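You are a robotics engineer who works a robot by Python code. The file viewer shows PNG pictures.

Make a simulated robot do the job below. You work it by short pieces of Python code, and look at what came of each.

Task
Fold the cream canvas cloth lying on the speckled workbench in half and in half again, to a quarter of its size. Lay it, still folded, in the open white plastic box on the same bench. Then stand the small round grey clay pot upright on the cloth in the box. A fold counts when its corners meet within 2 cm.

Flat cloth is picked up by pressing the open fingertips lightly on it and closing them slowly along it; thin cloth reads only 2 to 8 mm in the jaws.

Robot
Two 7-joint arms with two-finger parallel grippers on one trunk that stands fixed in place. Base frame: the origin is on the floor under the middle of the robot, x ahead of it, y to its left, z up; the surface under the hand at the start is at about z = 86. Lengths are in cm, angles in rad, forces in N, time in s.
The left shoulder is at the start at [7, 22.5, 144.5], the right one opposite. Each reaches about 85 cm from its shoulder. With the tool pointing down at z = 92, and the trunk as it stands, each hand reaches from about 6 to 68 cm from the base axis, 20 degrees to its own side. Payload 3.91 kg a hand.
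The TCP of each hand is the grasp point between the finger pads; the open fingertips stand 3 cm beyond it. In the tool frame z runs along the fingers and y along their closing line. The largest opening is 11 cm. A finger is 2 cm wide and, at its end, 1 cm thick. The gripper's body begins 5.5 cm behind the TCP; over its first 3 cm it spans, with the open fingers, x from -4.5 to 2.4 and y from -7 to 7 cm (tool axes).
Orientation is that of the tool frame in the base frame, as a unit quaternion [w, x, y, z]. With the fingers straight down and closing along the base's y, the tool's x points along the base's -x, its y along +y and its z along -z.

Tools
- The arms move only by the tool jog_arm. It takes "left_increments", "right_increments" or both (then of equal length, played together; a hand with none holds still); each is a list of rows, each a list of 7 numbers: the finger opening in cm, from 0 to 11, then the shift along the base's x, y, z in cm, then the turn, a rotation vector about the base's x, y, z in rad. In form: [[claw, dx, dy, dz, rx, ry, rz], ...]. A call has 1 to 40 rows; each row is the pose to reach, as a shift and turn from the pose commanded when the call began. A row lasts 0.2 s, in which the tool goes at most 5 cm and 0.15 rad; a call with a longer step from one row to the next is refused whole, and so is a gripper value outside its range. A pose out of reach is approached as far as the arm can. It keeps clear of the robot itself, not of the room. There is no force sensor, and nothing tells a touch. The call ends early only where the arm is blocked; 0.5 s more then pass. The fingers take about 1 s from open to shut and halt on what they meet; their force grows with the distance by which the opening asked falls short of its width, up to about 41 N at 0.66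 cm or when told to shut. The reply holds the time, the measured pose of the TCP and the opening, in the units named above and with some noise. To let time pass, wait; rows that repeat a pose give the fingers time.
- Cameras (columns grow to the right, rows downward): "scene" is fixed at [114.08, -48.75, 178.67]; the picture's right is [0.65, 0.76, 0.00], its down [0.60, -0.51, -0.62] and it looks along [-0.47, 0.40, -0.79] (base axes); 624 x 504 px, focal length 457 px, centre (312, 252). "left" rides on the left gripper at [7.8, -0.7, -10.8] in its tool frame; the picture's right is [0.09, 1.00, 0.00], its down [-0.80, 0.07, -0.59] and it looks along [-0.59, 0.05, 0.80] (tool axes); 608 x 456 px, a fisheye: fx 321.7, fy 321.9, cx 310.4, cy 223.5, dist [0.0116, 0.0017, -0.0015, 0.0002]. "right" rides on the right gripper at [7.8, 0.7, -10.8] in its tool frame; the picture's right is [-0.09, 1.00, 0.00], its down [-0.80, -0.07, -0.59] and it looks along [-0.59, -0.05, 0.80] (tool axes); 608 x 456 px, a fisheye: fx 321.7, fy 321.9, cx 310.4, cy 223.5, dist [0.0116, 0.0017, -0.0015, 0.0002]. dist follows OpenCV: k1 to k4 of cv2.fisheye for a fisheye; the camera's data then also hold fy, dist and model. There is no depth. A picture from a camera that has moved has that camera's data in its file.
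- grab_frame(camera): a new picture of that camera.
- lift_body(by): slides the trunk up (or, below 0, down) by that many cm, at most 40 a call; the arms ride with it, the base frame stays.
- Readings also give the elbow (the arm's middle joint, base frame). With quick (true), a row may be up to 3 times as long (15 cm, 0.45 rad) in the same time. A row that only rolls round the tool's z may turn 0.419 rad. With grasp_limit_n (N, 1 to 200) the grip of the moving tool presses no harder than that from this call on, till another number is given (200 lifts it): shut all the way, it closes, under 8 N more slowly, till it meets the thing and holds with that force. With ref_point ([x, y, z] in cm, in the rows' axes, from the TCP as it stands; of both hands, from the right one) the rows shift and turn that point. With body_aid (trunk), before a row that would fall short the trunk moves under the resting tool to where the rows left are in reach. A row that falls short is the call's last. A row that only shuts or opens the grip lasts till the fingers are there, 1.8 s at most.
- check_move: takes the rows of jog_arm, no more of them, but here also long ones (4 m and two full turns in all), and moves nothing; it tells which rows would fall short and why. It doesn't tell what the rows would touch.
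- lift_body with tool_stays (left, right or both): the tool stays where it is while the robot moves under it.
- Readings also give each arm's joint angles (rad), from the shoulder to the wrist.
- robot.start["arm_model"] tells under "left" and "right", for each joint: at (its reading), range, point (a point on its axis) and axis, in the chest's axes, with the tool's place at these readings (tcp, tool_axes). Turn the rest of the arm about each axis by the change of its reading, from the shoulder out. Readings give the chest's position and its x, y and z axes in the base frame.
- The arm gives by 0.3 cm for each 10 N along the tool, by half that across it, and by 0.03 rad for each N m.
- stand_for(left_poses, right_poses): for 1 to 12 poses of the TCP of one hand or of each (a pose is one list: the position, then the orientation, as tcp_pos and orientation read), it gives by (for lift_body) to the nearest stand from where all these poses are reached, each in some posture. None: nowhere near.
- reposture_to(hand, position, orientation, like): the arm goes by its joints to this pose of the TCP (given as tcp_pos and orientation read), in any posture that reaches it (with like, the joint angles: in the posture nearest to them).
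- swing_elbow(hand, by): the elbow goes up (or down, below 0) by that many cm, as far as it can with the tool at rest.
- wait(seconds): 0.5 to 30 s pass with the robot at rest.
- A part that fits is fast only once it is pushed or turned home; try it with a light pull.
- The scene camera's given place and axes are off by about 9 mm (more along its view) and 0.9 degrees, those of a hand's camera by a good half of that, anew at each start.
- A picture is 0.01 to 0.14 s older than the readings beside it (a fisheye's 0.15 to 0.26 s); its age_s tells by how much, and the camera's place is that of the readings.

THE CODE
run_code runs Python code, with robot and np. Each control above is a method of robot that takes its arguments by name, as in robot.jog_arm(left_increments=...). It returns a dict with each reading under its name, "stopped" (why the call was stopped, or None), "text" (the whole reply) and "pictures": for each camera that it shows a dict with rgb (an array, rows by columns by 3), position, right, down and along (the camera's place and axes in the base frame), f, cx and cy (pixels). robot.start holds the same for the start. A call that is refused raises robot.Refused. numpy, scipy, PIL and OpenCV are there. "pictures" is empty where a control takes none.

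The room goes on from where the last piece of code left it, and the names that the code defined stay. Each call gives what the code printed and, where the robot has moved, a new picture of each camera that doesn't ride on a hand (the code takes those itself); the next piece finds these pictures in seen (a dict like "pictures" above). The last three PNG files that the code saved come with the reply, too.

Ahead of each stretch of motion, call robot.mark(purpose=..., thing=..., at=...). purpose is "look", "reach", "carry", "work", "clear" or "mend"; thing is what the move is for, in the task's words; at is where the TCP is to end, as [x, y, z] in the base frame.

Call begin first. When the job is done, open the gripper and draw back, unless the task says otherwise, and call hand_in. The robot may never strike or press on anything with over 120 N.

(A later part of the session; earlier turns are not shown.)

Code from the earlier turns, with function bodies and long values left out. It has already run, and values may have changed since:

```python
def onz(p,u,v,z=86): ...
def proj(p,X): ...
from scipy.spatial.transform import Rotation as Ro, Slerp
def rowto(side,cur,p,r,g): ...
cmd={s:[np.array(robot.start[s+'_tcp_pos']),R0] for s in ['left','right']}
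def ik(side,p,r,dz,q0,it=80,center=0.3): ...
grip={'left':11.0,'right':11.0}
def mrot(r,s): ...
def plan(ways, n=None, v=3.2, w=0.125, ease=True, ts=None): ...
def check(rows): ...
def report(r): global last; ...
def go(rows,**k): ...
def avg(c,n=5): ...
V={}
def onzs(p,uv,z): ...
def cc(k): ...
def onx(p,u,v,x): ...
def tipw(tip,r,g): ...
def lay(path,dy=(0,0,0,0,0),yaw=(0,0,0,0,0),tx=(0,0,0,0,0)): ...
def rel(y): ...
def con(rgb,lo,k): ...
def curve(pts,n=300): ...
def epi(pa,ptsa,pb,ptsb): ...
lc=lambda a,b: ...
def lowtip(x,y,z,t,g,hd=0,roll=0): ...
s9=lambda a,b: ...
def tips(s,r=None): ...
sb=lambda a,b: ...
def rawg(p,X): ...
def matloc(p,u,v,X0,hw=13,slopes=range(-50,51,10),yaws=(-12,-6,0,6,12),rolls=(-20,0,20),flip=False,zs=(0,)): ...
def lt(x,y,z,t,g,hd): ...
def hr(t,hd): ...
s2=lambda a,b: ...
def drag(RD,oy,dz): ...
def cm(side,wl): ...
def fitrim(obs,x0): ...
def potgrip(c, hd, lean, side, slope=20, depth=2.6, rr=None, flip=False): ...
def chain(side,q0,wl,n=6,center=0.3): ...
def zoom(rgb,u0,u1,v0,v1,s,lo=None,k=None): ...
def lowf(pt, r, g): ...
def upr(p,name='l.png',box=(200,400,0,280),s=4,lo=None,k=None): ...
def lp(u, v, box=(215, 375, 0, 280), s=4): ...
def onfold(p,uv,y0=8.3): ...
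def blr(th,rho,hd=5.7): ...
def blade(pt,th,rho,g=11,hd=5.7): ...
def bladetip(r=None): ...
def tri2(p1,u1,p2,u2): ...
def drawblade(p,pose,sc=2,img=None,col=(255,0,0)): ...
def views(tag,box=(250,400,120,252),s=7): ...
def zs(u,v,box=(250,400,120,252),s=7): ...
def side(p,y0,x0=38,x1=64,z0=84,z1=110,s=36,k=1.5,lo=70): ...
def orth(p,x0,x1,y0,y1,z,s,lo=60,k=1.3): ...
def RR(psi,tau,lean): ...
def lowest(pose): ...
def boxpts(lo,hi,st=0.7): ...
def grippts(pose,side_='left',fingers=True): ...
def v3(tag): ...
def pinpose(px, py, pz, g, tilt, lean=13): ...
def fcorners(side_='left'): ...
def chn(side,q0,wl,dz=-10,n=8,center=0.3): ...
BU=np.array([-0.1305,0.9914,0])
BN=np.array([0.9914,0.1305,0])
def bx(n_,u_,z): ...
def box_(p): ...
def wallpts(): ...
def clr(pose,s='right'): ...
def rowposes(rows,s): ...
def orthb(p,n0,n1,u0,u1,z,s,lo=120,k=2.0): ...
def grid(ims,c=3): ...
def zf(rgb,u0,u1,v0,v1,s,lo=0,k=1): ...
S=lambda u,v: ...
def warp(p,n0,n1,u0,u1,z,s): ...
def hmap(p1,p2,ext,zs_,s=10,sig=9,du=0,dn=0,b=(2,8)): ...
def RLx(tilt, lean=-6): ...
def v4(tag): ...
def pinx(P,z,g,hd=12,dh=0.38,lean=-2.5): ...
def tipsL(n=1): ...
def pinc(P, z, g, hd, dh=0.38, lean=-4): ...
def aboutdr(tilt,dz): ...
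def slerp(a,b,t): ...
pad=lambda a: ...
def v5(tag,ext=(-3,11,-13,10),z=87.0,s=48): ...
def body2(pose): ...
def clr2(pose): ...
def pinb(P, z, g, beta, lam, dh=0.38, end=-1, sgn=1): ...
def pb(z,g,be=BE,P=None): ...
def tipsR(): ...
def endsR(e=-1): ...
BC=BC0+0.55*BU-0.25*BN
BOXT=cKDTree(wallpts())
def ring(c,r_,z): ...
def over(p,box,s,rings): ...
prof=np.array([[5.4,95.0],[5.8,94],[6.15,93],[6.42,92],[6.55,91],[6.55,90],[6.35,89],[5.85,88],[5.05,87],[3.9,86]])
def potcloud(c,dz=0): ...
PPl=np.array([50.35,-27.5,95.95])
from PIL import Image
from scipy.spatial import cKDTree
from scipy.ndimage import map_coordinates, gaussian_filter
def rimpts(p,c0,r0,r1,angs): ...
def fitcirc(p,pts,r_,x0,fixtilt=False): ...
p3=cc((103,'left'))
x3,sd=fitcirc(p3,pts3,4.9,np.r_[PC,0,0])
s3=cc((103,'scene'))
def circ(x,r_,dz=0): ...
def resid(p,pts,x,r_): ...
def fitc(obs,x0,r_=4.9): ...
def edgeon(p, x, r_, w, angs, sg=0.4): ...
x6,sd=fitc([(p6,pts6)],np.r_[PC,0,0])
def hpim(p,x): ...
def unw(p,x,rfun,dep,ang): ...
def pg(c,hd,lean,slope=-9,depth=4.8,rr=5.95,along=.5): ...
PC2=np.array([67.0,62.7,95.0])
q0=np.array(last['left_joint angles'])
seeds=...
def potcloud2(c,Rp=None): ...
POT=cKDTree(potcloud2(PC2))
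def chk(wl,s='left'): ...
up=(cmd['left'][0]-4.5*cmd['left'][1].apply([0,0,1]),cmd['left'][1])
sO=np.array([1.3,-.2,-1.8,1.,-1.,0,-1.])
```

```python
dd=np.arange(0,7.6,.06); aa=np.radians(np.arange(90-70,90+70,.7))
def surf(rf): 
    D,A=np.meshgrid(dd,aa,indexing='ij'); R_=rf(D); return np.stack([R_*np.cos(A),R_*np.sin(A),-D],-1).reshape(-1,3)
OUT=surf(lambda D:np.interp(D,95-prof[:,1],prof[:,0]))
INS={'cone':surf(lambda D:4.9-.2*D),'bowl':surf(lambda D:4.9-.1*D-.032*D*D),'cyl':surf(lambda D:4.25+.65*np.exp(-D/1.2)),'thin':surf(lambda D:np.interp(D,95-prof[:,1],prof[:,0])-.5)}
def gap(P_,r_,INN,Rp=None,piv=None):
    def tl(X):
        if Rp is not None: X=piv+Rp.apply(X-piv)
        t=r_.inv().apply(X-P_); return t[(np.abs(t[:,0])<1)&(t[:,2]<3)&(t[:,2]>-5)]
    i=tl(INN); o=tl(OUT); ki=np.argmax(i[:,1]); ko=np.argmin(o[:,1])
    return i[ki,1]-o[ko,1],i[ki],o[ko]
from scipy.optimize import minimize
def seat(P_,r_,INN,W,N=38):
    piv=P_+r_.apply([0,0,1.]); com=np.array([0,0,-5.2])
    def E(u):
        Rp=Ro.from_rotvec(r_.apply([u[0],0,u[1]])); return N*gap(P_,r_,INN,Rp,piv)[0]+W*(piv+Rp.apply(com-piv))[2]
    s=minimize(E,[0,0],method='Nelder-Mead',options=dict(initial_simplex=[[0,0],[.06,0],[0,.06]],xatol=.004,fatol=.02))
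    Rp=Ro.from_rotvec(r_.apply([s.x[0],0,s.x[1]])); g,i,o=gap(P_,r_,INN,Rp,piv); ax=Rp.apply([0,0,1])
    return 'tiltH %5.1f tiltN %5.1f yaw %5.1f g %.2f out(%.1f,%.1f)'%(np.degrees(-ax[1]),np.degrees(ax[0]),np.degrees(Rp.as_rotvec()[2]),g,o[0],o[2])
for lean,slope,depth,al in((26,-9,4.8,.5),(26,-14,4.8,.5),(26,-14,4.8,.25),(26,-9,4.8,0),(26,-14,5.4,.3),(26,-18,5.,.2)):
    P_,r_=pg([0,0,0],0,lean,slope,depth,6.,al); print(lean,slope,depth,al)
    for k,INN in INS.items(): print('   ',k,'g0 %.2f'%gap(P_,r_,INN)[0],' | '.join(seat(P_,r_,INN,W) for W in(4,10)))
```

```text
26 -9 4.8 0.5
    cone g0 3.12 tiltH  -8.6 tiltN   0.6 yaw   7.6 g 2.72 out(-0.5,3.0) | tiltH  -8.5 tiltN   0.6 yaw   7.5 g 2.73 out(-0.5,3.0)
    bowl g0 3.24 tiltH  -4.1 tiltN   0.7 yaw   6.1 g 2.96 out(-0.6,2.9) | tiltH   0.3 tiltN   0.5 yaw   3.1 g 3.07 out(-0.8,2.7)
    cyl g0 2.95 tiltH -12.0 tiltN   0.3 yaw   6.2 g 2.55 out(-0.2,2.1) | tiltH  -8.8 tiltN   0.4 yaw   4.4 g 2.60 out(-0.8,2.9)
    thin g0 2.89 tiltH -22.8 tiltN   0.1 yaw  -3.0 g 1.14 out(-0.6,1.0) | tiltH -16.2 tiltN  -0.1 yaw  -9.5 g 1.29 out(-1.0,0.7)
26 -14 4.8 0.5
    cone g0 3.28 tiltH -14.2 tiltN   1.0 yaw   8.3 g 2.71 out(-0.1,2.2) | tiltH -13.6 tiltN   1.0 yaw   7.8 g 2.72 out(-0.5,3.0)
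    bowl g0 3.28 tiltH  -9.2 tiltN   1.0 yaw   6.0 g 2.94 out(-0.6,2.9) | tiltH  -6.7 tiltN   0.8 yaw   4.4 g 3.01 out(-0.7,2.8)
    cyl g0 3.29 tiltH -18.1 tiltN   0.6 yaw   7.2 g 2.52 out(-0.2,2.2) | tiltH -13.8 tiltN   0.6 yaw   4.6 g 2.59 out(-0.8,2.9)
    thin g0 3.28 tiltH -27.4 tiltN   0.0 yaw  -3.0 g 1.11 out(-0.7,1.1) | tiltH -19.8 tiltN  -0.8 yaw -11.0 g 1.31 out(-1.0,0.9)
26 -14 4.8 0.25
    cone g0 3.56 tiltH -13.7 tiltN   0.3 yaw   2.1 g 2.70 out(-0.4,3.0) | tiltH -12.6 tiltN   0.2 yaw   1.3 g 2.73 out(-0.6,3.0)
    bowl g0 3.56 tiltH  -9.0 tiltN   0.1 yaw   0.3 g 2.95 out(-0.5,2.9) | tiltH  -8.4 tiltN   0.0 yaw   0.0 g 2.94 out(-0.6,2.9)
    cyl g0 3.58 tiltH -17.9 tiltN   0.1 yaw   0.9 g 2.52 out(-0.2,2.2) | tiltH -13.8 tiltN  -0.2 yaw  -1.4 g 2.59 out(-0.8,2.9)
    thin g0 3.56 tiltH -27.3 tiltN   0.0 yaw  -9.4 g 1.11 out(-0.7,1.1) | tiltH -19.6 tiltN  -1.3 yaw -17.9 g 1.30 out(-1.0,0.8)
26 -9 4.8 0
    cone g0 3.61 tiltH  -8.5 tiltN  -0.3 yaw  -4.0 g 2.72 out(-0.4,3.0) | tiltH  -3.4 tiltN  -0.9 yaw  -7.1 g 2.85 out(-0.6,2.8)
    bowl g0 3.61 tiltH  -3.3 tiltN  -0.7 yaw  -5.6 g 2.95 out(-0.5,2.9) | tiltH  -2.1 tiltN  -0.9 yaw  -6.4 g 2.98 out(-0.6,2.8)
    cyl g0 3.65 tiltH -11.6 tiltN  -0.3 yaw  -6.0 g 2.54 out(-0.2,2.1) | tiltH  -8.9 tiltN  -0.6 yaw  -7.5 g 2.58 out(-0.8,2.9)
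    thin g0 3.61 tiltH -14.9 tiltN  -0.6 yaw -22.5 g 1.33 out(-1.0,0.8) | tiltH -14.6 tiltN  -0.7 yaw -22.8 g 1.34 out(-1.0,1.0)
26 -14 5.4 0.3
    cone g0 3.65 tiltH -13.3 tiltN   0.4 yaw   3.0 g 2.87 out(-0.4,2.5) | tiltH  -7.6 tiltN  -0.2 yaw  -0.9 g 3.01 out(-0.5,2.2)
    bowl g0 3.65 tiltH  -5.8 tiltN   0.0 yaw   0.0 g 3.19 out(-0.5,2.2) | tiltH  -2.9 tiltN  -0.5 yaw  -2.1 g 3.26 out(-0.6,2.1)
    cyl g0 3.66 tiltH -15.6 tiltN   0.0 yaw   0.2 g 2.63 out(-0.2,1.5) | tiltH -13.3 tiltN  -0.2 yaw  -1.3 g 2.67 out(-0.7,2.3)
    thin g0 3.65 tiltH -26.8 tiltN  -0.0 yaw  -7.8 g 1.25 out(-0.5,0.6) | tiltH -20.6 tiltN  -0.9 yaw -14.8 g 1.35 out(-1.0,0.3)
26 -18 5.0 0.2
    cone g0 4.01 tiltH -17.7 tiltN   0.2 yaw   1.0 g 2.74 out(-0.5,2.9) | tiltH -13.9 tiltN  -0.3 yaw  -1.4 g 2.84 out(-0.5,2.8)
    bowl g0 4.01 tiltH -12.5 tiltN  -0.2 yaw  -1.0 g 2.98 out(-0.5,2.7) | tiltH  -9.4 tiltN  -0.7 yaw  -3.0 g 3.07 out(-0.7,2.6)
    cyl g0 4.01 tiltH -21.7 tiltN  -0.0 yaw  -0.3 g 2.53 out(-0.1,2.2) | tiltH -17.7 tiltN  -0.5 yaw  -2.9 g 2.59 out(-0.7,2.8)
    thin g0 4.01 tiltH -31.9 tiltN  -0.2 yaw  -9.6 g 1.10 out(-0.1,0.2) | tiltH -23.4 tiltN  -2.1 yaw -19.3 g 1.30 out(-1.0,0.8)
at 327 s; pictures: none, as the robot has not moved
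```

```python
for lean,slope,depth,al in((28,-1,5.2,.25),(30,0,5.0,.25)):
    P_,r_=pg([0,0,0],0,lean,slope,depth,5.2,al); print(lean,slope,depth,al)
    for k,INN in INS.items():
        g,i,o=gap(P_,r_,INN); print('   ',k,'g0 %.2f mid %.2f'%(g,(i[1]+o[1])/2),' | '.join(seat(P_,r_,INN,W) for W in(4,10)))
G=dict(slope=-1,depth=5.2,rr=5.2,along=.25)
for hd,lean in((35,33),(45,30),(45,27),(55,27),(55,24),(62,24)):
    for hp in(-50,-38,-25):
        wl=[pg(PC2,hd,lean,**G),pg(PC2+[0,0,4],hd,lean,**G),pg([62,15,108],(hd+hp)/2,lean,**G),pg(PPl+[0,0,11],hp,lean,**G),pg(PPl,hp,lean,**G)]
        print(hd,lean,hp,'box %.1f pot %.1f'%(BOXT.query(grippts((*wl[-1],5.5)))[0].min(),POT.query(grippts((*wl[0],5.5),fingers=False))[0].min()),chk(wl)[:160])
```

```text
28 -1 5.2 0.25
    cone g0 2.92 mid 0.02 tiltH  -1.2 tiltN   0.0 yaw   0.9 g 2.88 out(-0.0,1.7) | tiltH  -0.6 tiltN   0.0 yaw   0.4 g 2.89 out(-0.4,2.5)
    bowl g0 3.20 mid 0.16 tiltH   3.5 tiltN  -0.0 yaw  -0.0 g 3.13 out(-0.5,2.4) | tiltH   3.5 tiltN  -0.0 yaw  -0.1 g 3.14 out(-0.5,2.4)
    cyl g0 2.98 mid 0.05 tiltH  -2.2 tiltN   0.0 yaw  -2.5 g 2.68 out(-0.3,1.5) | tiltH  -0.8 tiltN  -0.0 yaw  -3.5 g 2.70 out(-0.8,2.3)
    thin g0 2.92 mid 0.02 tiltH -16.1 tiltN   1.2 yaw -10.0 g 1.30 out(-0.1,-0.3) | tiltH  -5.7 tiltN   0.6 yaw -19.9 g 1.50 out(-1.0,0.7)
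30 0 5.0 0.25
    cone g0 2.92 mid 0.11 tiltH  -0.2 tiltN   0.0 yaw  -0.4 g 2.88 out(-0.2,1.8) | tiltH   1.2 tiltN  -0.0 yaw  -1.3 g 2.91 out(-0.7,2.5)
    bowl g0 3.15 mid 0.23 tiltH   3.2 tiltN  -0.0 yaw  -0.7 g 3.10 out(-0.6,2.5) | tiltH   5.1 tiltN  -0.1 yaw  -1.8 g 3.13 out(-0.7,2.4)
    cyl g0 2.98 mid 0.14 tiltH  -2.0 tiltN   0.0 yaw  -2.6 g 2.68 out(-0.4,1.7) | tiltH   0.4 tiltN  -0.0 yaw  -3.9 g 2.73 out(-0.9,2.4)
    thin g0 2.91 mid 0.10 tiltH -14.5 tiltN   1.5 yaw -11.8 g 1.32 out(-0.7,0.6) | tiltH  -4.8 tiltN   0.9 yaw -20.3 g 1.50 out(-1.0,0.6)
35 33 -50 box 1.4 pot 0.8 every row is in reach
35 33 -38 box 2.3 pot 0.8 every row is in reach
35 33 -25 box 1.9 pot 0.8 every row is in reach
45 30 -50 box 1.4 pot 1.0 every row is in reach
45 30 -38 box 2.3 pot 1.0 every row is in reach
45 30 -25 box 2.1 pot 1.0 every row is in reach
45 27 -50 box 1.4 pot 1.3 every row is in reach
45 27 -38 box 2.3 pot 1.3 every row is in reach
45 27 -25 box 2.3 pot 1.3 every row is in reach
55 27 -50 box 1.4 pot 1.3 every row is in reach
55 27 -38 box 2.3 pot 1.3 every row is in reach
55 27 -25 box 2.3 pot 1.3 left hand would fall short: row 5 (row 5: the arm would meet the robot's body; short by 1.3 cm and 0.0 rad; another posture of the arm reaches the last pose; wi
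55 24 -50 box 1.5 pot 1.6 left hand would fall short: row 5 (row 5: the arm would meet the robot's body; short by 5.5 cm and 0.0 rad; the last pose is in reach with the trunk moved by -1
55 24 -38 box 2.4 pot 1.6 left hand would fall short: row 5 (row 5: the arm would meet the robot's body; short by 2.5 cm and 0.0 rad; the last pose is in reach with the trunk moved by -5
55 24 -25 box 2.6 pot 1.6 left hand would fall short: row 5 (row 5: the arm would meet the robot's body; short by 8.4 cm and 0.0 rad; the last pose is in reach with the trunk moved by -1
62 24 -50 box 1.5 pot 1.6 left hand would fall short: row 4, 5 (row 4: the arm would meet the robot's body; short by 28.3 cm and 0.611 rad; the last pose is in reach with the trunk moved
62 24 -38 box 2.4 pot 1.6 left hand would fall short: row 4, 5 (row 4: the arm would meet the robot's body; short by 21.8 cm and 0.436 rad; the last pose is in reach with the trunk moved
62 24 -25 box 2.6 pot 1.6 left hand would fall short: row 4, 5 (row 4: the arm would meet the robot's body; short by 15.4 cm and 0.279 rad; the last pose is in reach with the trunk moved
at 327 s; pictures: scene
```

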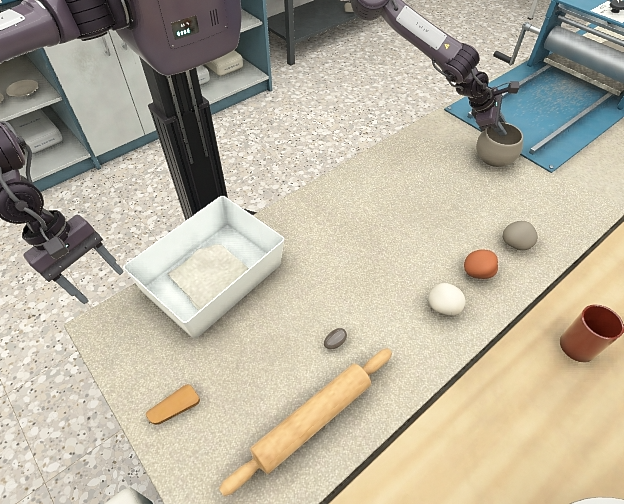

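```python
HD,LN,HP=50,28,-36; G=dict(slope=-1,depth=5.1,rr=5.2,along=.25)
pk2=pg(PC2,HD,LN,**G); off=np.array([.15,0,-.3])
print('rail end',onz(p3,368,52,88.3) if False else onzs(p3,np.array([[368,52],[130,235]]),88.3), 'outer tip',pk2[0]+pk2[1].apply([0,-4,3]))
rows=plan({'left':[(cmd['left'][0],cmd['left'][1],6.2),(pk2[0]+off,pk2[1],6.2)]},ts=[.01,1],n=7)
rows['left'][:,0]=[6.2,6.2,6.2,6.2,6.2,6.0,5.6]
rows['left']=np.vstack([[6.2,0,0,0,0,0,0],rows['left']])
print(rows['left'])
print([round(float(POT.query(grippts((p_-off,r_,g__)))[0].min()),1) for p_,r_,g__ in rowposes(rows,'left')])
t=check(rows)
wl=[pk2,pg(PC2+[0,0,4],HD,LN,**G),pg([62,15,108],(HD+HP)/2,LN,**G),pg(PPl+[0,0,11],HP,LN,**G),pg(PPl,HP,LN,**G)]; print(chk(wl))
```

```text
rail end [[72.89 71.97 88.3 ]
 [50.45 80.03 88.3 ]] outer tip [60.46 69.08 89.83]
[[ 6.2   0.    0.    0.    0.    0.    0.  ]
 [ 6.2  -0.01 -0.   -0.01 -0.   -0.    0.  ]
 [ 6.2  -0.06 -0.03 -0.13 -0.02 -0.01  0.02]
 [ 6.2  -0.19 -0.09 -0.41 -0.07 -0.02  0.05]
 [ 6.2  -0.4  -0.19 -0.85 -0.15 -0.05  0.11]
 [ 6.2  -0.68 -0.32 -1.45 -0.25 -0.08  0.19]
 [ 6.   -0.92 -0.43 -1.96 -0.34 -0.11  0.26]
 [ 5.6  -1.03 -0.49 -2.21 -0.39 -0.12  0.29]]
[0.9, 0.9, 0.9, 1.0, 1.1, 1.1, 1.0, 0.9]
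8 rows: left hand would fall short: row 7, 8 (row 7: joint 3 at its end (1 is at the shoulder); short by 0.3 cm and 0.052 rad; another posture of the arm reaches the last pose; with body_aid the robot looks for a place from which the rows are in reach)
every row is in reach
at 327 s; pictures: scene
```

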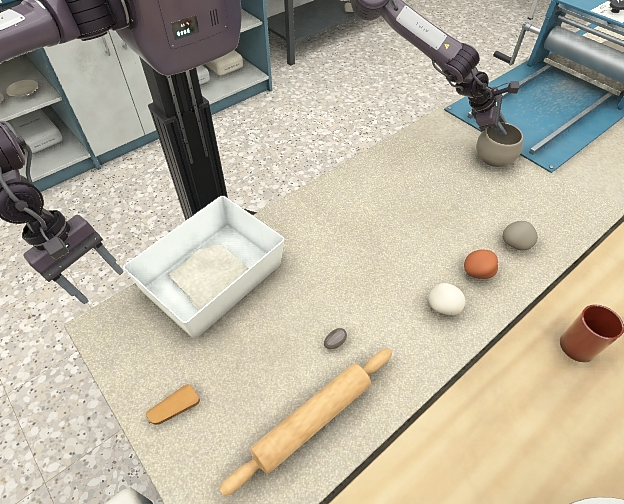

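```python
robot.mark(purpose='mend',thing='small round grey clay pot',at=list(pk2[0]))
r=go({'left':np.array([[6.2,0,0,0,0,0,0]])})
r=robot.lift_body(by=-8,tool_stays='both'); report(r); print(r['text'][:300])
V[107,'left']=avg('left',4); p7=cc((107,'left'))
pts7=edgeon(p7,x6,4.9,8,np.arange(-70,130,4),.6); x7,sd=fitc([(p7,pts7)],x6); print(x7,sd,len(pts7))
Image.fromarray(over(p7,(0,608,0,456),2,[(circ(x7,4.9),(0,255,0))])).save('a.png')
```

```text
t 328.2 stopped None chest [0.55, 0.01, 133.88]
left pos [63.49, 65.76, 94.78] err [-0.27 -0.18  0.32] roterr(deg) [ 0.12 -0.03  0.  ] open 6.24 q [1.312, 0.691, -2.145, 0.417, -0.621, -0.084, -1.035] el [30.15, 40.35, 126.49]
right pos [52.0, -49.0, 109.34] err [-0.05 -0.09  0.01] roterr(deg) [-0.22 -0.1   0.01] open 6.82 q [1.897, 1.356, -1.948, 1.424, -1.208, 0.225, -1.576] el [15.02, -51.35, 135.92]
t 330.1 stopped None chest [0.57, 0.11, 125.75]
left pos [63.33, 65.98, 94.78] err [-0.43  0.04  0.32] roterr(deg) [ 0.12 -0.03  0.  ] open 6.24 q [1.574, 0.866, -2.147, 0.726, -0.766, -0.208, -1.089] el [27.78, 44.27, 124.9]
right pos [52.04, -49.21, 109.44] err [-0.01 -0.3   0.11] roterr(deg) [-0.23  0.01  0.02] open 6.82 q [2.087, 1.316, -1.929, 1.381, -1.424, 0.25, -1.593] el [15.29, -50.95, 129.73]
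time: 330.1
left_tcp_pos: [63.33, 65.98, 94.78]
left_orientation: [-0.254, 0.905, 0.226, 0.257]
left_opening: 6.24
left_joint angles: [1.574, 0.866, -2.147, 0.726, -0.766, -0.208, -1.089]
left_elbow: [27.78, 44.27, 124.9]
right_tcp_pos: [52.04, -49.21, 109.44]
right_orientation: [-0.077, 0.984, 0.05
[66.72 62.44 95.81  0.17  0.15] 0.2675025283898823 44
at 330 s; pictures: scene, a.png
```

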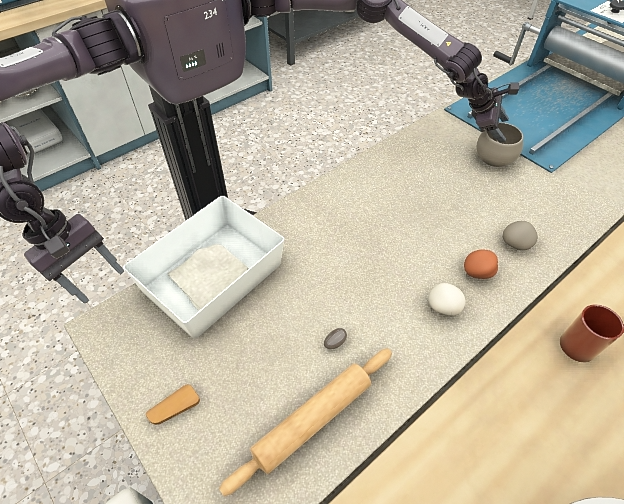

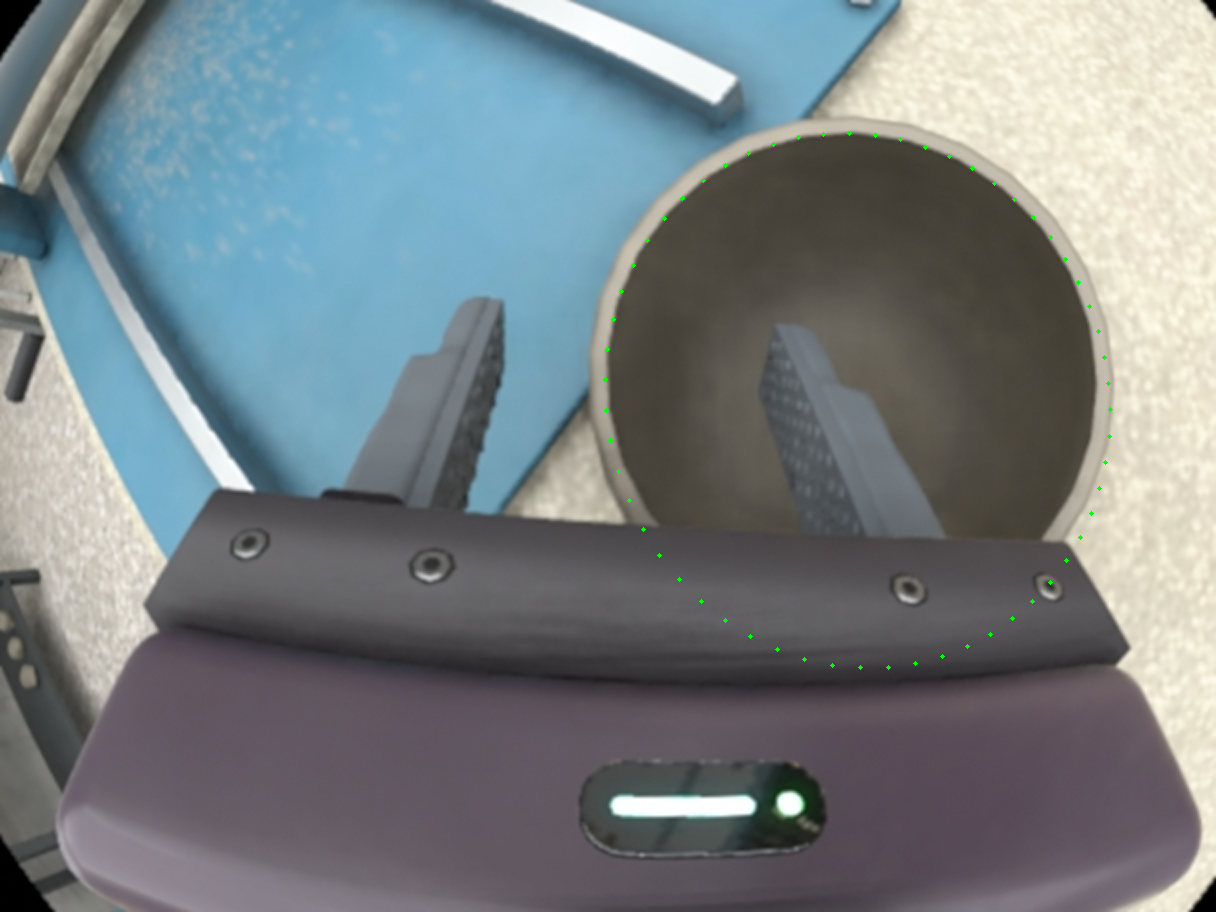

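```python
pts7=rimpts(p7,(426,187),112,130,np.arange(162,392,4)); x7,sd=fitc([(p7,pts7)],x6); print(x7,sd,np.degrees(x7[3:]))
PC2=np.r_[x7[:2],95.0]; POT=cKDTree(potcloud2(PC2))
pk2=pg(PC2,HD,LN,**G); off=cmd['left'][0]-np.array(last['left_tcp_pos']); print(off)
rows=plan({'left':[(pk2[0]+off,pk2[1],5.6)]},n=7)
rows['left'][:,0]=[6.2,6.2,6.2,6.2,6.2,6.0,5.6]
cl=[round(float(POT.query(grippts((p_-off,r_,g__)))[0].min()),1) for p_,r_,g__ in rowposes(rows,'left')]; print(cl)
t=check(rows)
wl=[pk2,pg(PC2+[0,0,4],HD,LN,**G),pg([62,15,108],(HD+HP)/2,LN,**G),pg(PPl+[0,0,11],HP,LN,**G),pg(PPl,HP,LN,**G)]; t2=chk(wl); print(t2)
if 'every row' in t and 'every row' in t2 and min(cl)>.7 and abs(x7[2]-95)<.25:
    robot.mark(purpose='reach',thing='small round grey clay pot',at=list(pk2[0]))
    r=go(rows); print('to target',np.array(r['left_tcp_pos'])-pk2[0])
    V[108,'left']=avg('left',4); p8=cc((108,'left'))
    Image.fromarray(over(p8,(0,608,0,456),2,[(circ(x7,4.9),(0,255,0))])).save('a.png')
```

```text
[66.85 63.18 94.89 -0.    0.01] 0.15936174299927264 [-0.27  0.74]
[ 0.43 -0.04 -0.32]
[0.7, 0.8, 1.0, 1.0, 1.0, 1.0, 0.9]
7 rows: every row is in reach
every row is in reach
at 330 s; pictures: scene
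```

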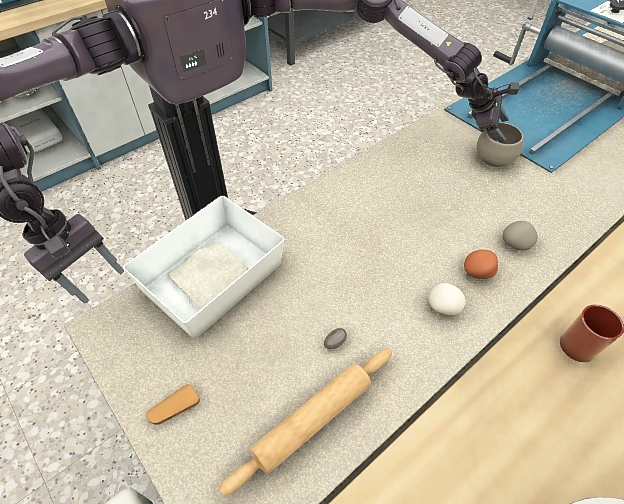

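```python
robot.mark(purpose='reach',thing='small round grey clay pot',at=list(pk2[0]))
r=go(rows); print('to target',np.array(r['left_tcp_pos'])-pk2[0])
V[108,'left']=avg('left',4); p8=cc((108,'left'))
Image.fromarray(over(p8,(0,608,0,456),2,[(circ(x7,4.9),(0,255,0))])).save('a.png')
```

```text
t 332.2 stopped None chest [0.61, 0.02, 125.55]
left pos [62.69, 65.77, 92.48] err [-0.17 -0.12  0.26] roterr(deg) [-0.06  0.12 -0.28] open 5.65 q [1.442, 0.724, -2.033, 0.295, -0.852, 0.218, -0.88] el [30.3, 41.01, 121.5]
right pos [52.09, -49.19, 109.32] err [ 0.04 -0.28 -0.01] roterr(deg) [-0.23  0.01  0.02] open 6.82 q [2.091, 1.316, -1.927, 1.379, -1.429, 0.251, -1.595] el [15.41, -51.49, 129.84]
to target [ 0.26 -0.16 -0.07]
at 332 s; pictures: scene, a.png
```

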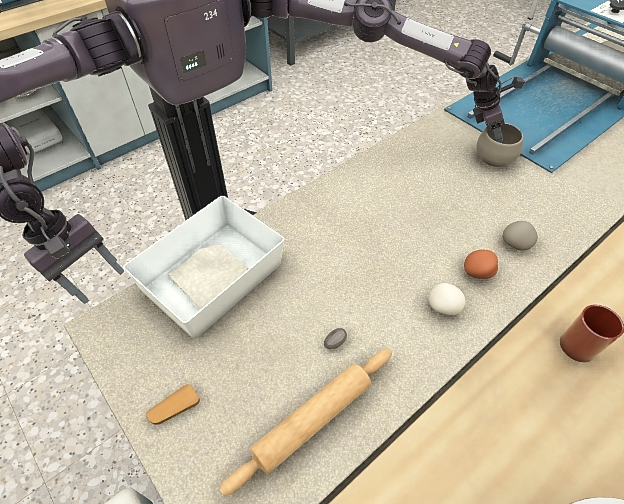

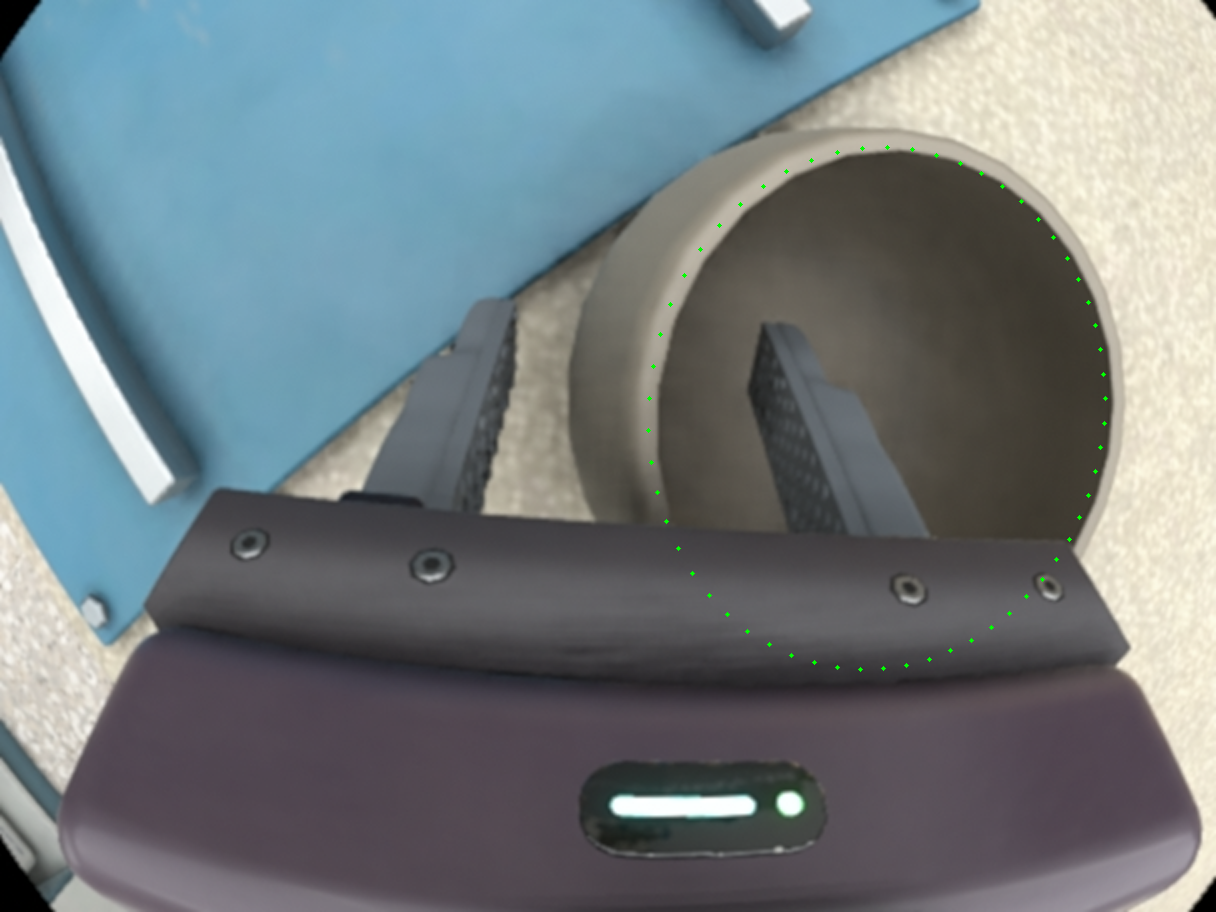

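```python
robot.mark(purpose='reach',thing='small round grey clay pot',at=list(pk2[0]))
r=go({'left':np.array([[0.,0,0,0,0,0,0]])},grasp_limit_n=38)
V[109,'left']=avg('left',4); p9=cc((109,'left'))
def potfit(tag,x0):
    p=cc((tag,'left')); g=gaussian_filter(p['rgb'].astype(float).mean(2),.6)
    for w in(14,5):
        t=np.linspace(0,2*np.pi,90,endpoint=False)
        f=lambda rr_:np.array(proj(p,x0[:3]+Ro.from_rotvec([x0[3],x0[4],0]).apply(np.stack([rr_*np.cos(t),rr_*np.sin(t),0*t],1))))
        q=f(4.9); m=q[:,1]<250
        pts=edgeon(p,x0,4.9,w,np.degrees(t[m]),.6); x0,sd=fitc([(p,pts)],x0)
    return x0,sd,len(pts)
x8=potfit(108,x7); print(x8); x9,sd,n=potfit(109,x8[0]); print(x9,sd,n,np.degrees(x9[3:]))
Image.fromarray(over(p9,(0,608,0,456),2,[(circ(x9,4.9),(0,255,0))])).save('a.png')
```

```text
t 333.2 stopped None chest [0.63, 0.04, 125.55]
left pos [62.64, 65.75, 92.46] err [-0.22 -0.14  0.24] roterr(deg) [0.23 0.07 0.19] open 3.16 q [1.445, 0.737, -2.014, 0.321, -0.857, 0.187, -0.878] el [29.94, 41.29, 121.92]
right pos [52.09, -49.17, 109.32] err [ 0.04 -0.26 -0.01] roterr(deg) [-0.23  0.01  0.02] open 6.82 q [2.093, 1.316, -1.927, 1.379, -1.429, 0.251, -1.595] el [15.41, -51.49, 129.84]
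(array([66.91, 63.03, 94.98,  0.  ,  0.  ]), np.float64(0.15045174945096232), 53)
[66.88 62.98 95.09  0.01 -0.01] 0.1749358068714869 52 [ 0.46 -0.36]
at 333 s; pictures: scene, a.png
```

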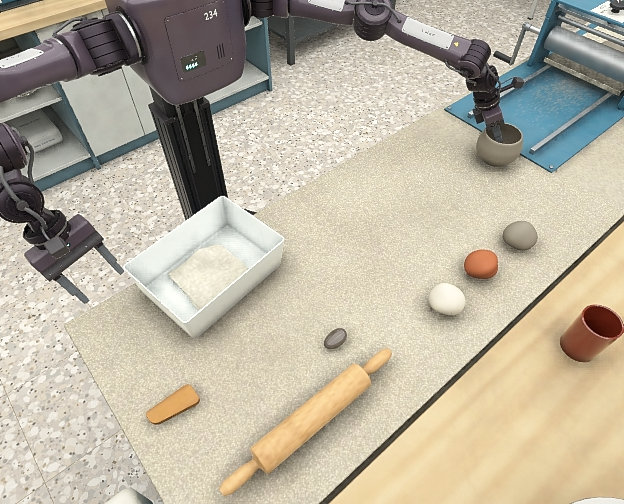

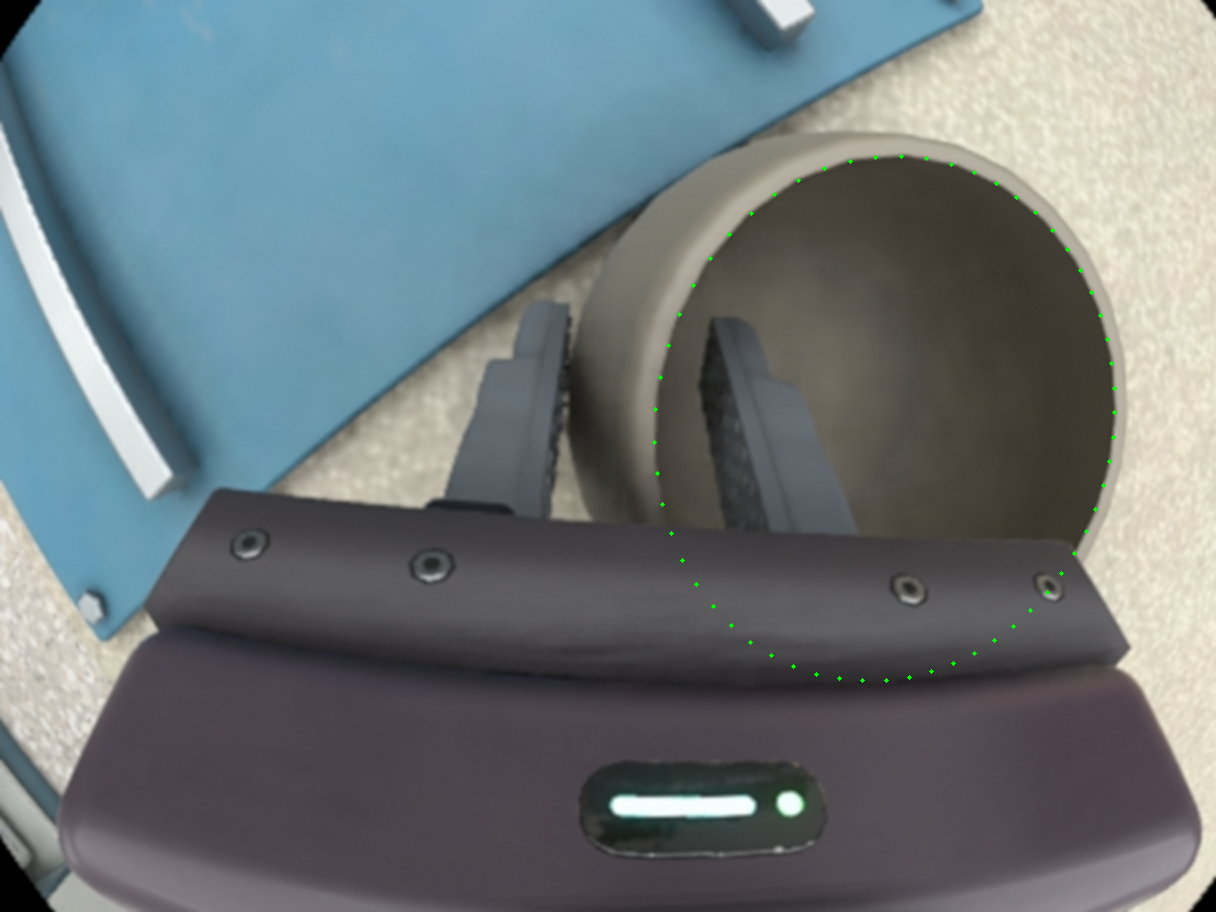

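```python
mp9=np.array(last['left_tcp_pos']); mr9=mrot(last,'left')
tg=cmd['left'][0]+[-.5,-.5,3.2]
rows=plan({'left':[(tg,cmd['left'][1],0)]},n=5); t=check(rows)
if 'every row' in t:
    robot.mark(purpose='carry',thing='small round grey clay pot',at=list(tg))
    r=go(rows)
    V[110,'left']=avg('left',4); p10=cc((110,'left')); mp10=np.array(r['left_tcp_pos']); mr10=mrot(r,'left')
    x10,sd,n=potfit(110,x9+np.r_[mp10-mp9,0,0]); print(x10,sd,n,np.degrees(x10[3:]))
    print('in tool',mr9.inv().apply(x9[:3]-mp9),mr10.inv().apply(x10[:3]-mp10))
    Image.fromarray(over(p10,(0,608,0,456),2,[(circ(x10,4.9),(0,255,0))])).save('a.png')
```

```text
5 rows: every row is in reach
t 334.5 stopped None chest [0.6, 0.03, 125.55]
left pos [62.15, 65.27, 95.62] err [-0.21 -0.12  0.2 ] roterr(deg) [ 0.06 -0.01  0.03] open 3.5 q [1.564, 0.862, -1.977, 0.546, -0.932, 0.063, -0.883] el [27.89, 43.91, 124.44]
right pos [52.09, -49.18, 109.31] err [ 0.04 -0.27 -0.02] roterr(deg) [-0.23  0.01  0.02] open 6.82 q [2.091, 1.314, -1.927, 1.377, -1.429, 0.251, -1.595] el [15.81, -51.17, 129.6]
[ 65.91  63.31 101.53  -0.5    0.46] 0.3140801855583441 17 [-28.75  26.64]
in tool [ 1.72  5.07 -1.99] [ 3.56  4.24 -4.73]
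at 335 s; pictures: scene, a.png
```

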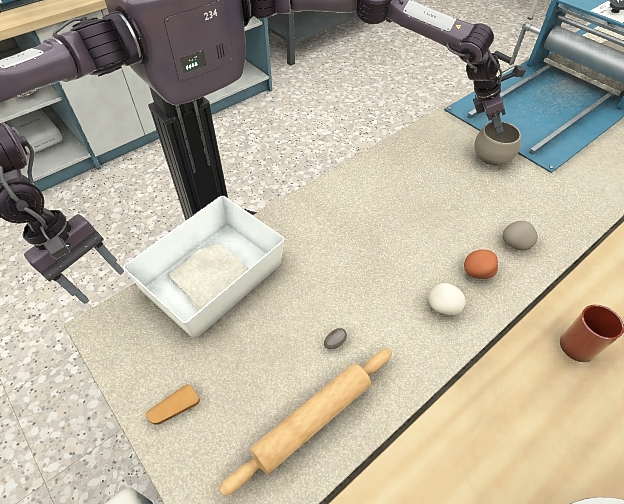

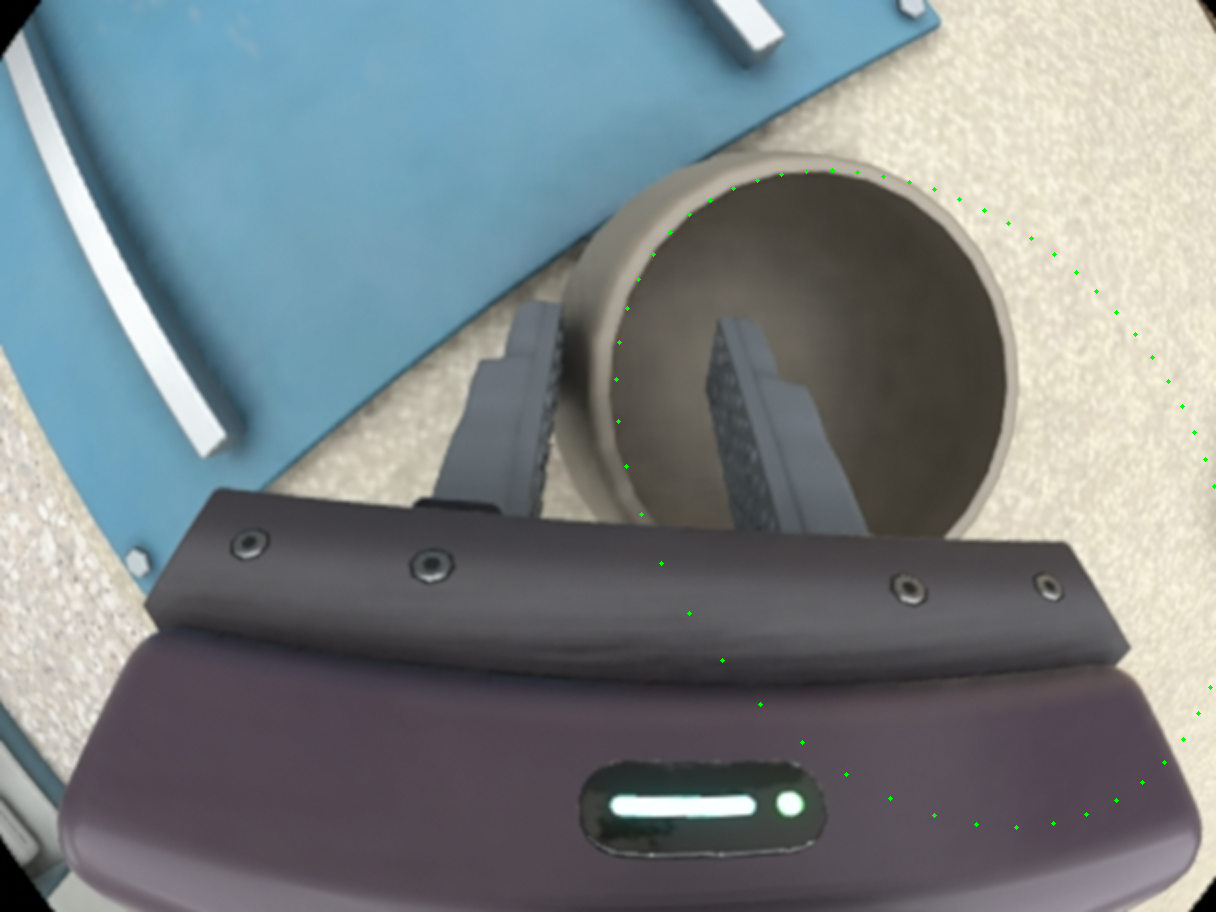

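```python
pts10=rimpts(p10,(404,185),88,108,np.arange(145,400,4)); x10,sd=fitc([(p10,pts10)],np.r_[66.5,62.5,96,0.1,0.1]); print(x10,sd,np.degrees(x10[3:]))
print('in tool',mr9.inv().apply(x9[:3]-mp9),mr10.inv().apply(x10[:3]-mp10))
V[110,'scene']=avg('scene',8); s10=cc((110,'scene'))
a=over(s3,(460,540,100,180),9,[(circ(x3,5.1),(255,0,0))]); b=over(s10,(460,540,100,180),9,[(circ(x10,5.1),(255,0,0))])
Image.fromarray(np.hstack([a,b])).save('b.png')
Image.fromarray(over(p10,(200,540,50,290),4,[(circ(x10,4.9),(0,255,0))])).save('a.png')
def padtab(mp,mr,g_,x6):
    Rp=Ro.from_rotvec([x6[3],x6[4],0])
    for sgn,nm in((-1,'outer'),(1,'inner')):
        for x in(-1,0,1):
            o=[]
            for z in(3,2,1,0,-1,-2,-3):
                q=Rp.inv().apply(mp+mr.apply([x,sgn*g_/2,z])-x6[:3]); o.append('(%.2f,%5.2f)'%(np.hypot(*q[:2]),q[2]))
            print(nm,x,*o)
    pw=potcloud2(x6[:3],Rp); print('lowest',pw[np.argmin(pw[:,2])])
padtab(mp9,mr9,3.16,x9); padtab(mp10,mr10,3.5,x10)
print(last['text'])
```

```text
[66.03 63.1  95.01  0.    0.  ] 0.13660902513090467 [0.08 0.11]
in tool [ 1.72  5.07 -1.99] [0.41 4.35 0.99]
outer -1 (6.57,-5.77) (6.60,-4.89) (6.67,-4.00) (6.77,-3.11) (6.90,-2.23) (7.06,-1.34) (7.24,-0.45)
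outer 0 (6.62,-5.31) (6.59,-4.42) (6.60,-3.54) (6.64,-2.65) (6.71,-1.76) (6.81,-0.88) (6.94, 0.01)
outer 1 (6.79,-4.85) (6.70,-3.96) (6.65,-3.08) (6.62,-2.19) (6.63,-1.30) (6.67,-0.42) (6.75, 0.47)
inner -1 (3.41,-5.73) (3.47,-4.84) (3.58,-3.96) (3.75,-3.07) (3.97,-2.18) (4.23,-1.30) (4.52,-0.41)
inner 0 (3.50,-5.27) (3.44,-4.38) (3.44,-3.49) (3.50,-2.61) (3.62,-1.72) (3.80,-0.83) (4.02, 0.05)
inner 1 (3.80,-4.80) (3.64,-3.92) (3.52,-3.03) (3.47,-2.14) (3.47,-1.26) (3.54,-0.37) (3.67, 0.52)
lowest [64.53 59.98 86.05]
outer -1 (6.06,-2.55) (6.12,-1.67) (6.21,-0.79) (6.34, 0.09) (6.50, 0.98) (6.69, 1.86) (6.90, 2.74)
outer 0 (6.09,-2.08) (6.08,-1.20) (6.11,-0.32) (6.17, 0.56) (6.27, 1.45) (6.40, 2.33) (6.56, 3.21)
outer 1 (6.24,-1.61) (6.17,-0.73) (6.13, 0.15) (6.12, 1.04) (6.15, 1.92) (6.22, 2.80) (6.32, 3.68)
inner -1 (2.57,-2.48) (2.68,-1.60) (2.87,-0.72) (3.12, 0.16) (3.41, 1.04) (3.74, 1.93) (4.10, 2.81)
inner 0 (2.63,-2.01) (2.58,-1.13) (2.62,-0.25) (2.74, 0.63) (2.93, 1.52) (3.18, 2.40) (3.48, 3.28)
inner 1 (2.96,-1.54) (2.77,-0.66) (2.66, 0.22) (2.62, 1.10) (2.67, 1.99) (2.80, 2.87) (3.00, 3.75)
lowest [69.15 60.81 86.  ]
time: 334.5
left_tcp_pos: [62.15, 65.27, 95.62]
left_orientation: [-0.095, 0.878, 0.412, 0.223]
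left_opening: 3.5
left_joint angles: [1.564, 0.862, -1.977, 0.546, -0.932, 0.063, -0.883]
left_elbow: [27.89, 43.91, 124.44]
right_tcp_pos: [52.09, -49.18, 109.31]
right_orientation: [-0.077, 0.984, 0.054, 0.151]
right_opening: 6.82
right_joint angles: [2.091, 1.314, -1.927, 1.377, -1.429, 0.251, -1.595]
right_elbow: [15.81, -51.17, 129.6]
left joints allow a turn about the tool's z of: [2.443, -6.283]
trunk travel left (down, up): [-75.0, 19.0]
chest position: [0.6, 0.03, 125.55]
chest axes: [[1.0, -0.0001, -0.0043], [0.0001, 1.0, 0.0], [0.0043, 0.0, 1.0]]
at 335 s; pictures: b.png, a.png
```

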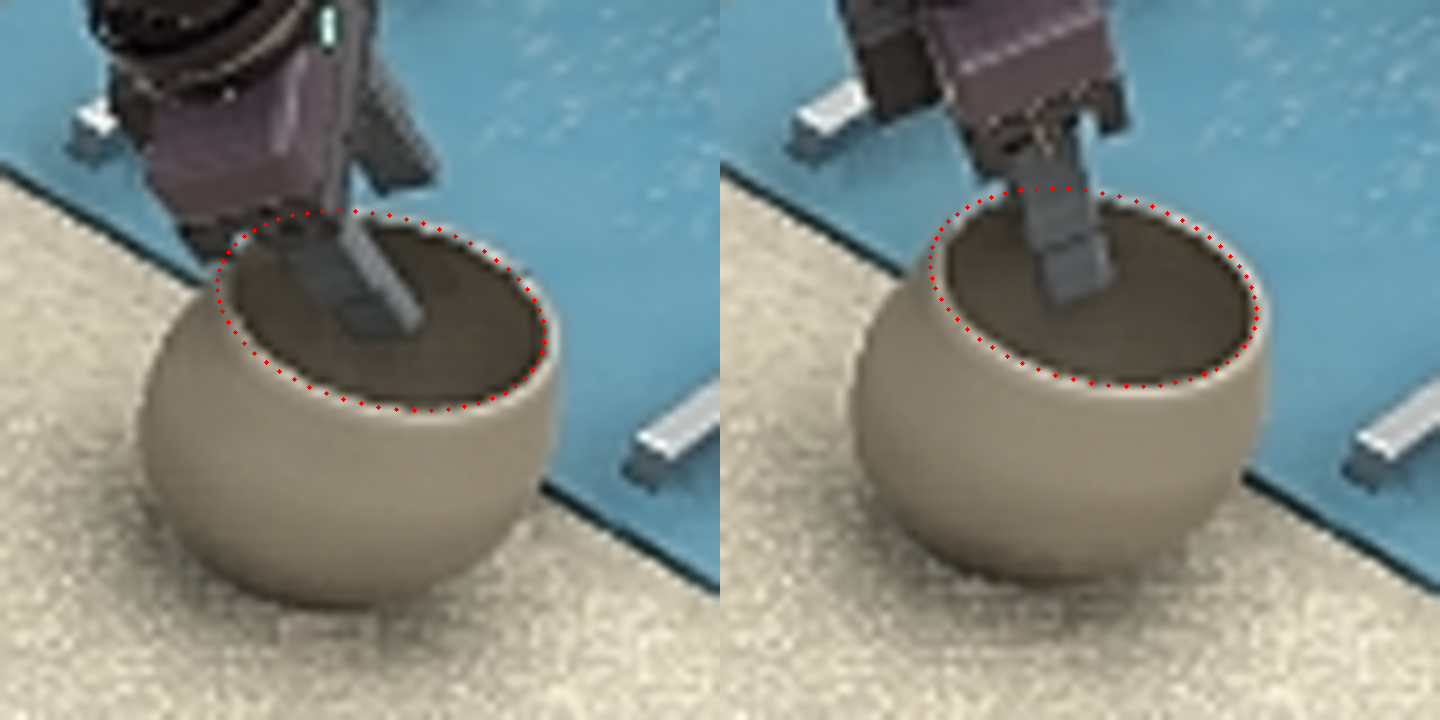

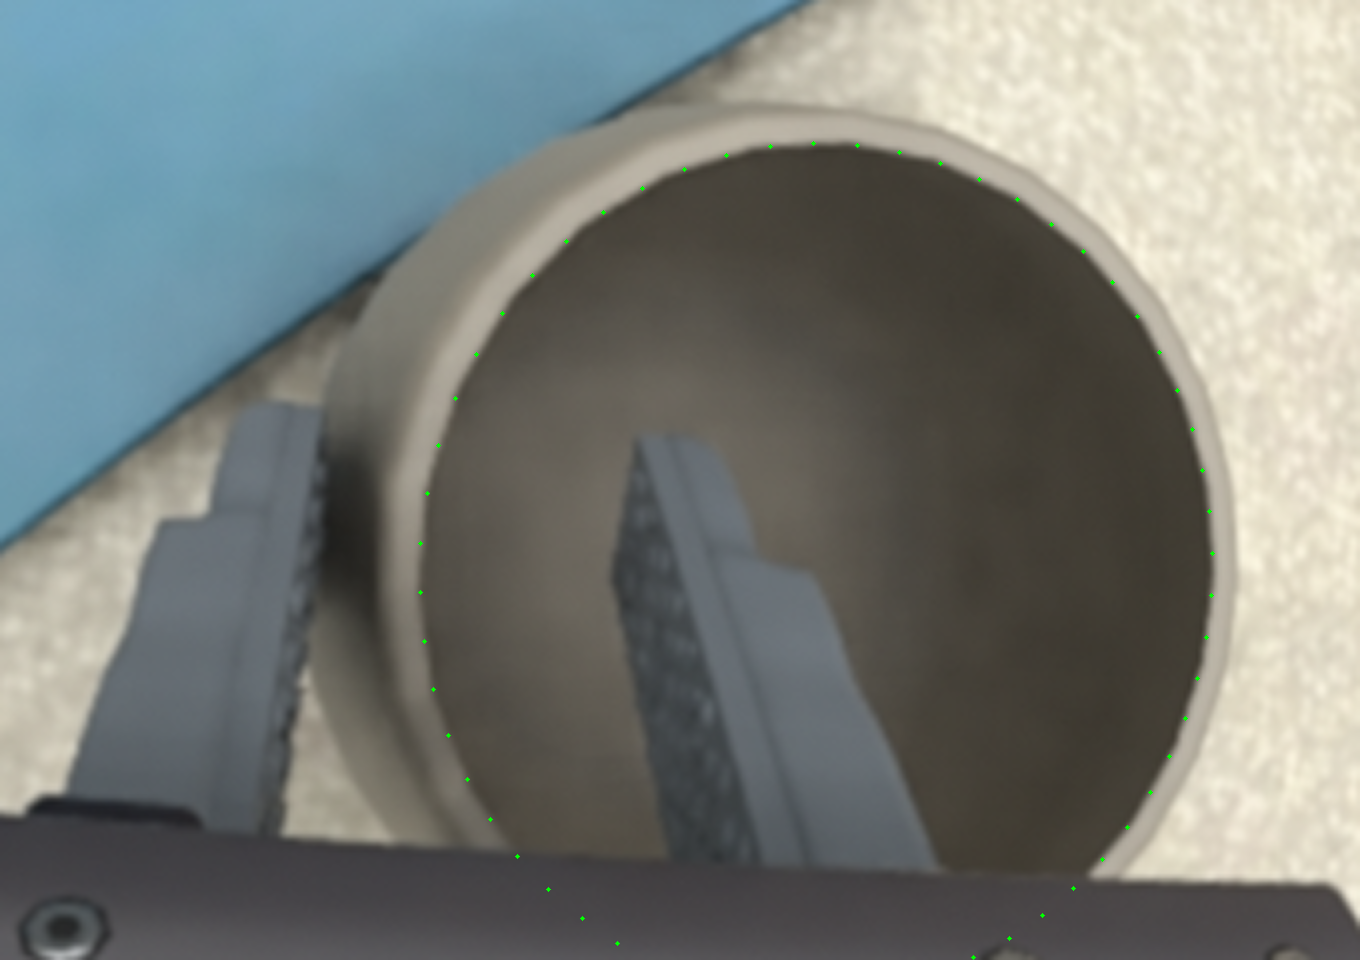

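```python
print(rows, grip)
r=robot.wait(seconds=0.5); report(r); print(r['text'])
V[111,'left']=avg('left',3)
Image.fromarray(V[111,'left']['rgb']).resize((1216,912),Image.LANCZOS).save('a.png')
```

```text
{'left': array([[ 0.  , -0.07, -0.07,  0.44,  0.  ,  0.  ,  0.  ],
       [ 0.  , -0.2 , -0.2 ,  1.26,  0.  ,  0.  ,  0.  ],
       [ 0.  , -0.35, -0.35,  2.23,  0.  ,  0.  ,  0.  ],
       [ 0.  , -0.45, -0.45,  2.91,  0.  ,  0.  ,  0.  ],
       [ 0.  , -0.5 , -0.5 ,  3.2 ,  0.  ,  0.  ,  0.  ]])} {'left': 0.0, 'right': 6.85}
t 335.3 stopped None chest [0.58, 0.04, 125.55]
left pos [62.21, 65.27, 95.77] err [-0.15 -0.12  0.35] roterr(deg) [0.26 0.33 0.13] open 1.63 q [1.564, 0.859, -1.981, 0.541, -0.935, 0.063, -0.885] el [27.87, 44.18, 124.53]
right pos [52.08, -49.16, 109.33] err [ 0.03 -0.25  0.  ] roterr(deg) [-0.23  0.01  0.02] open 6.82 q [2.091, 1.314, -1.927, 1.377, -1.429, 0.251, -1.595] el [15.54, -50.95, 129.73]
time: 335.3
left_tcp_pos: [62.21, 65.27, 95.77]
left_orientation: [-0.098, 0.878, 0.412, 0.221]
left_opening: 1.63
left_joint angles: [1.564, 0.859, -1.981, 0.541, -0.935, 0.063, -0.885]
left_elbow: [27.87, 44.18, 124.53]
right_tcp_pos: [52.08, -49.16, 109.33]
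right_orientation: [-0.077, 0.984, 0.054, 0.151]
right_opening: 6.82
right_joint angles: [2.091, 1.314, -1.927, 1.377, -1.429, 0.251, -1.595]
right_elbow: [15.54, -50.95, 129.73]
trunk travel left (down, up): [-75.0, 19.0]
chest position: [0.58, 0.04, 125.55]
chest axes: [[1.0, 0.0001, -0.0042], [-0.0001, 1.0, -0.0001], [0.0042, 0.0001, 1.0]]
at 335 s; pictures: scene, a.png
```

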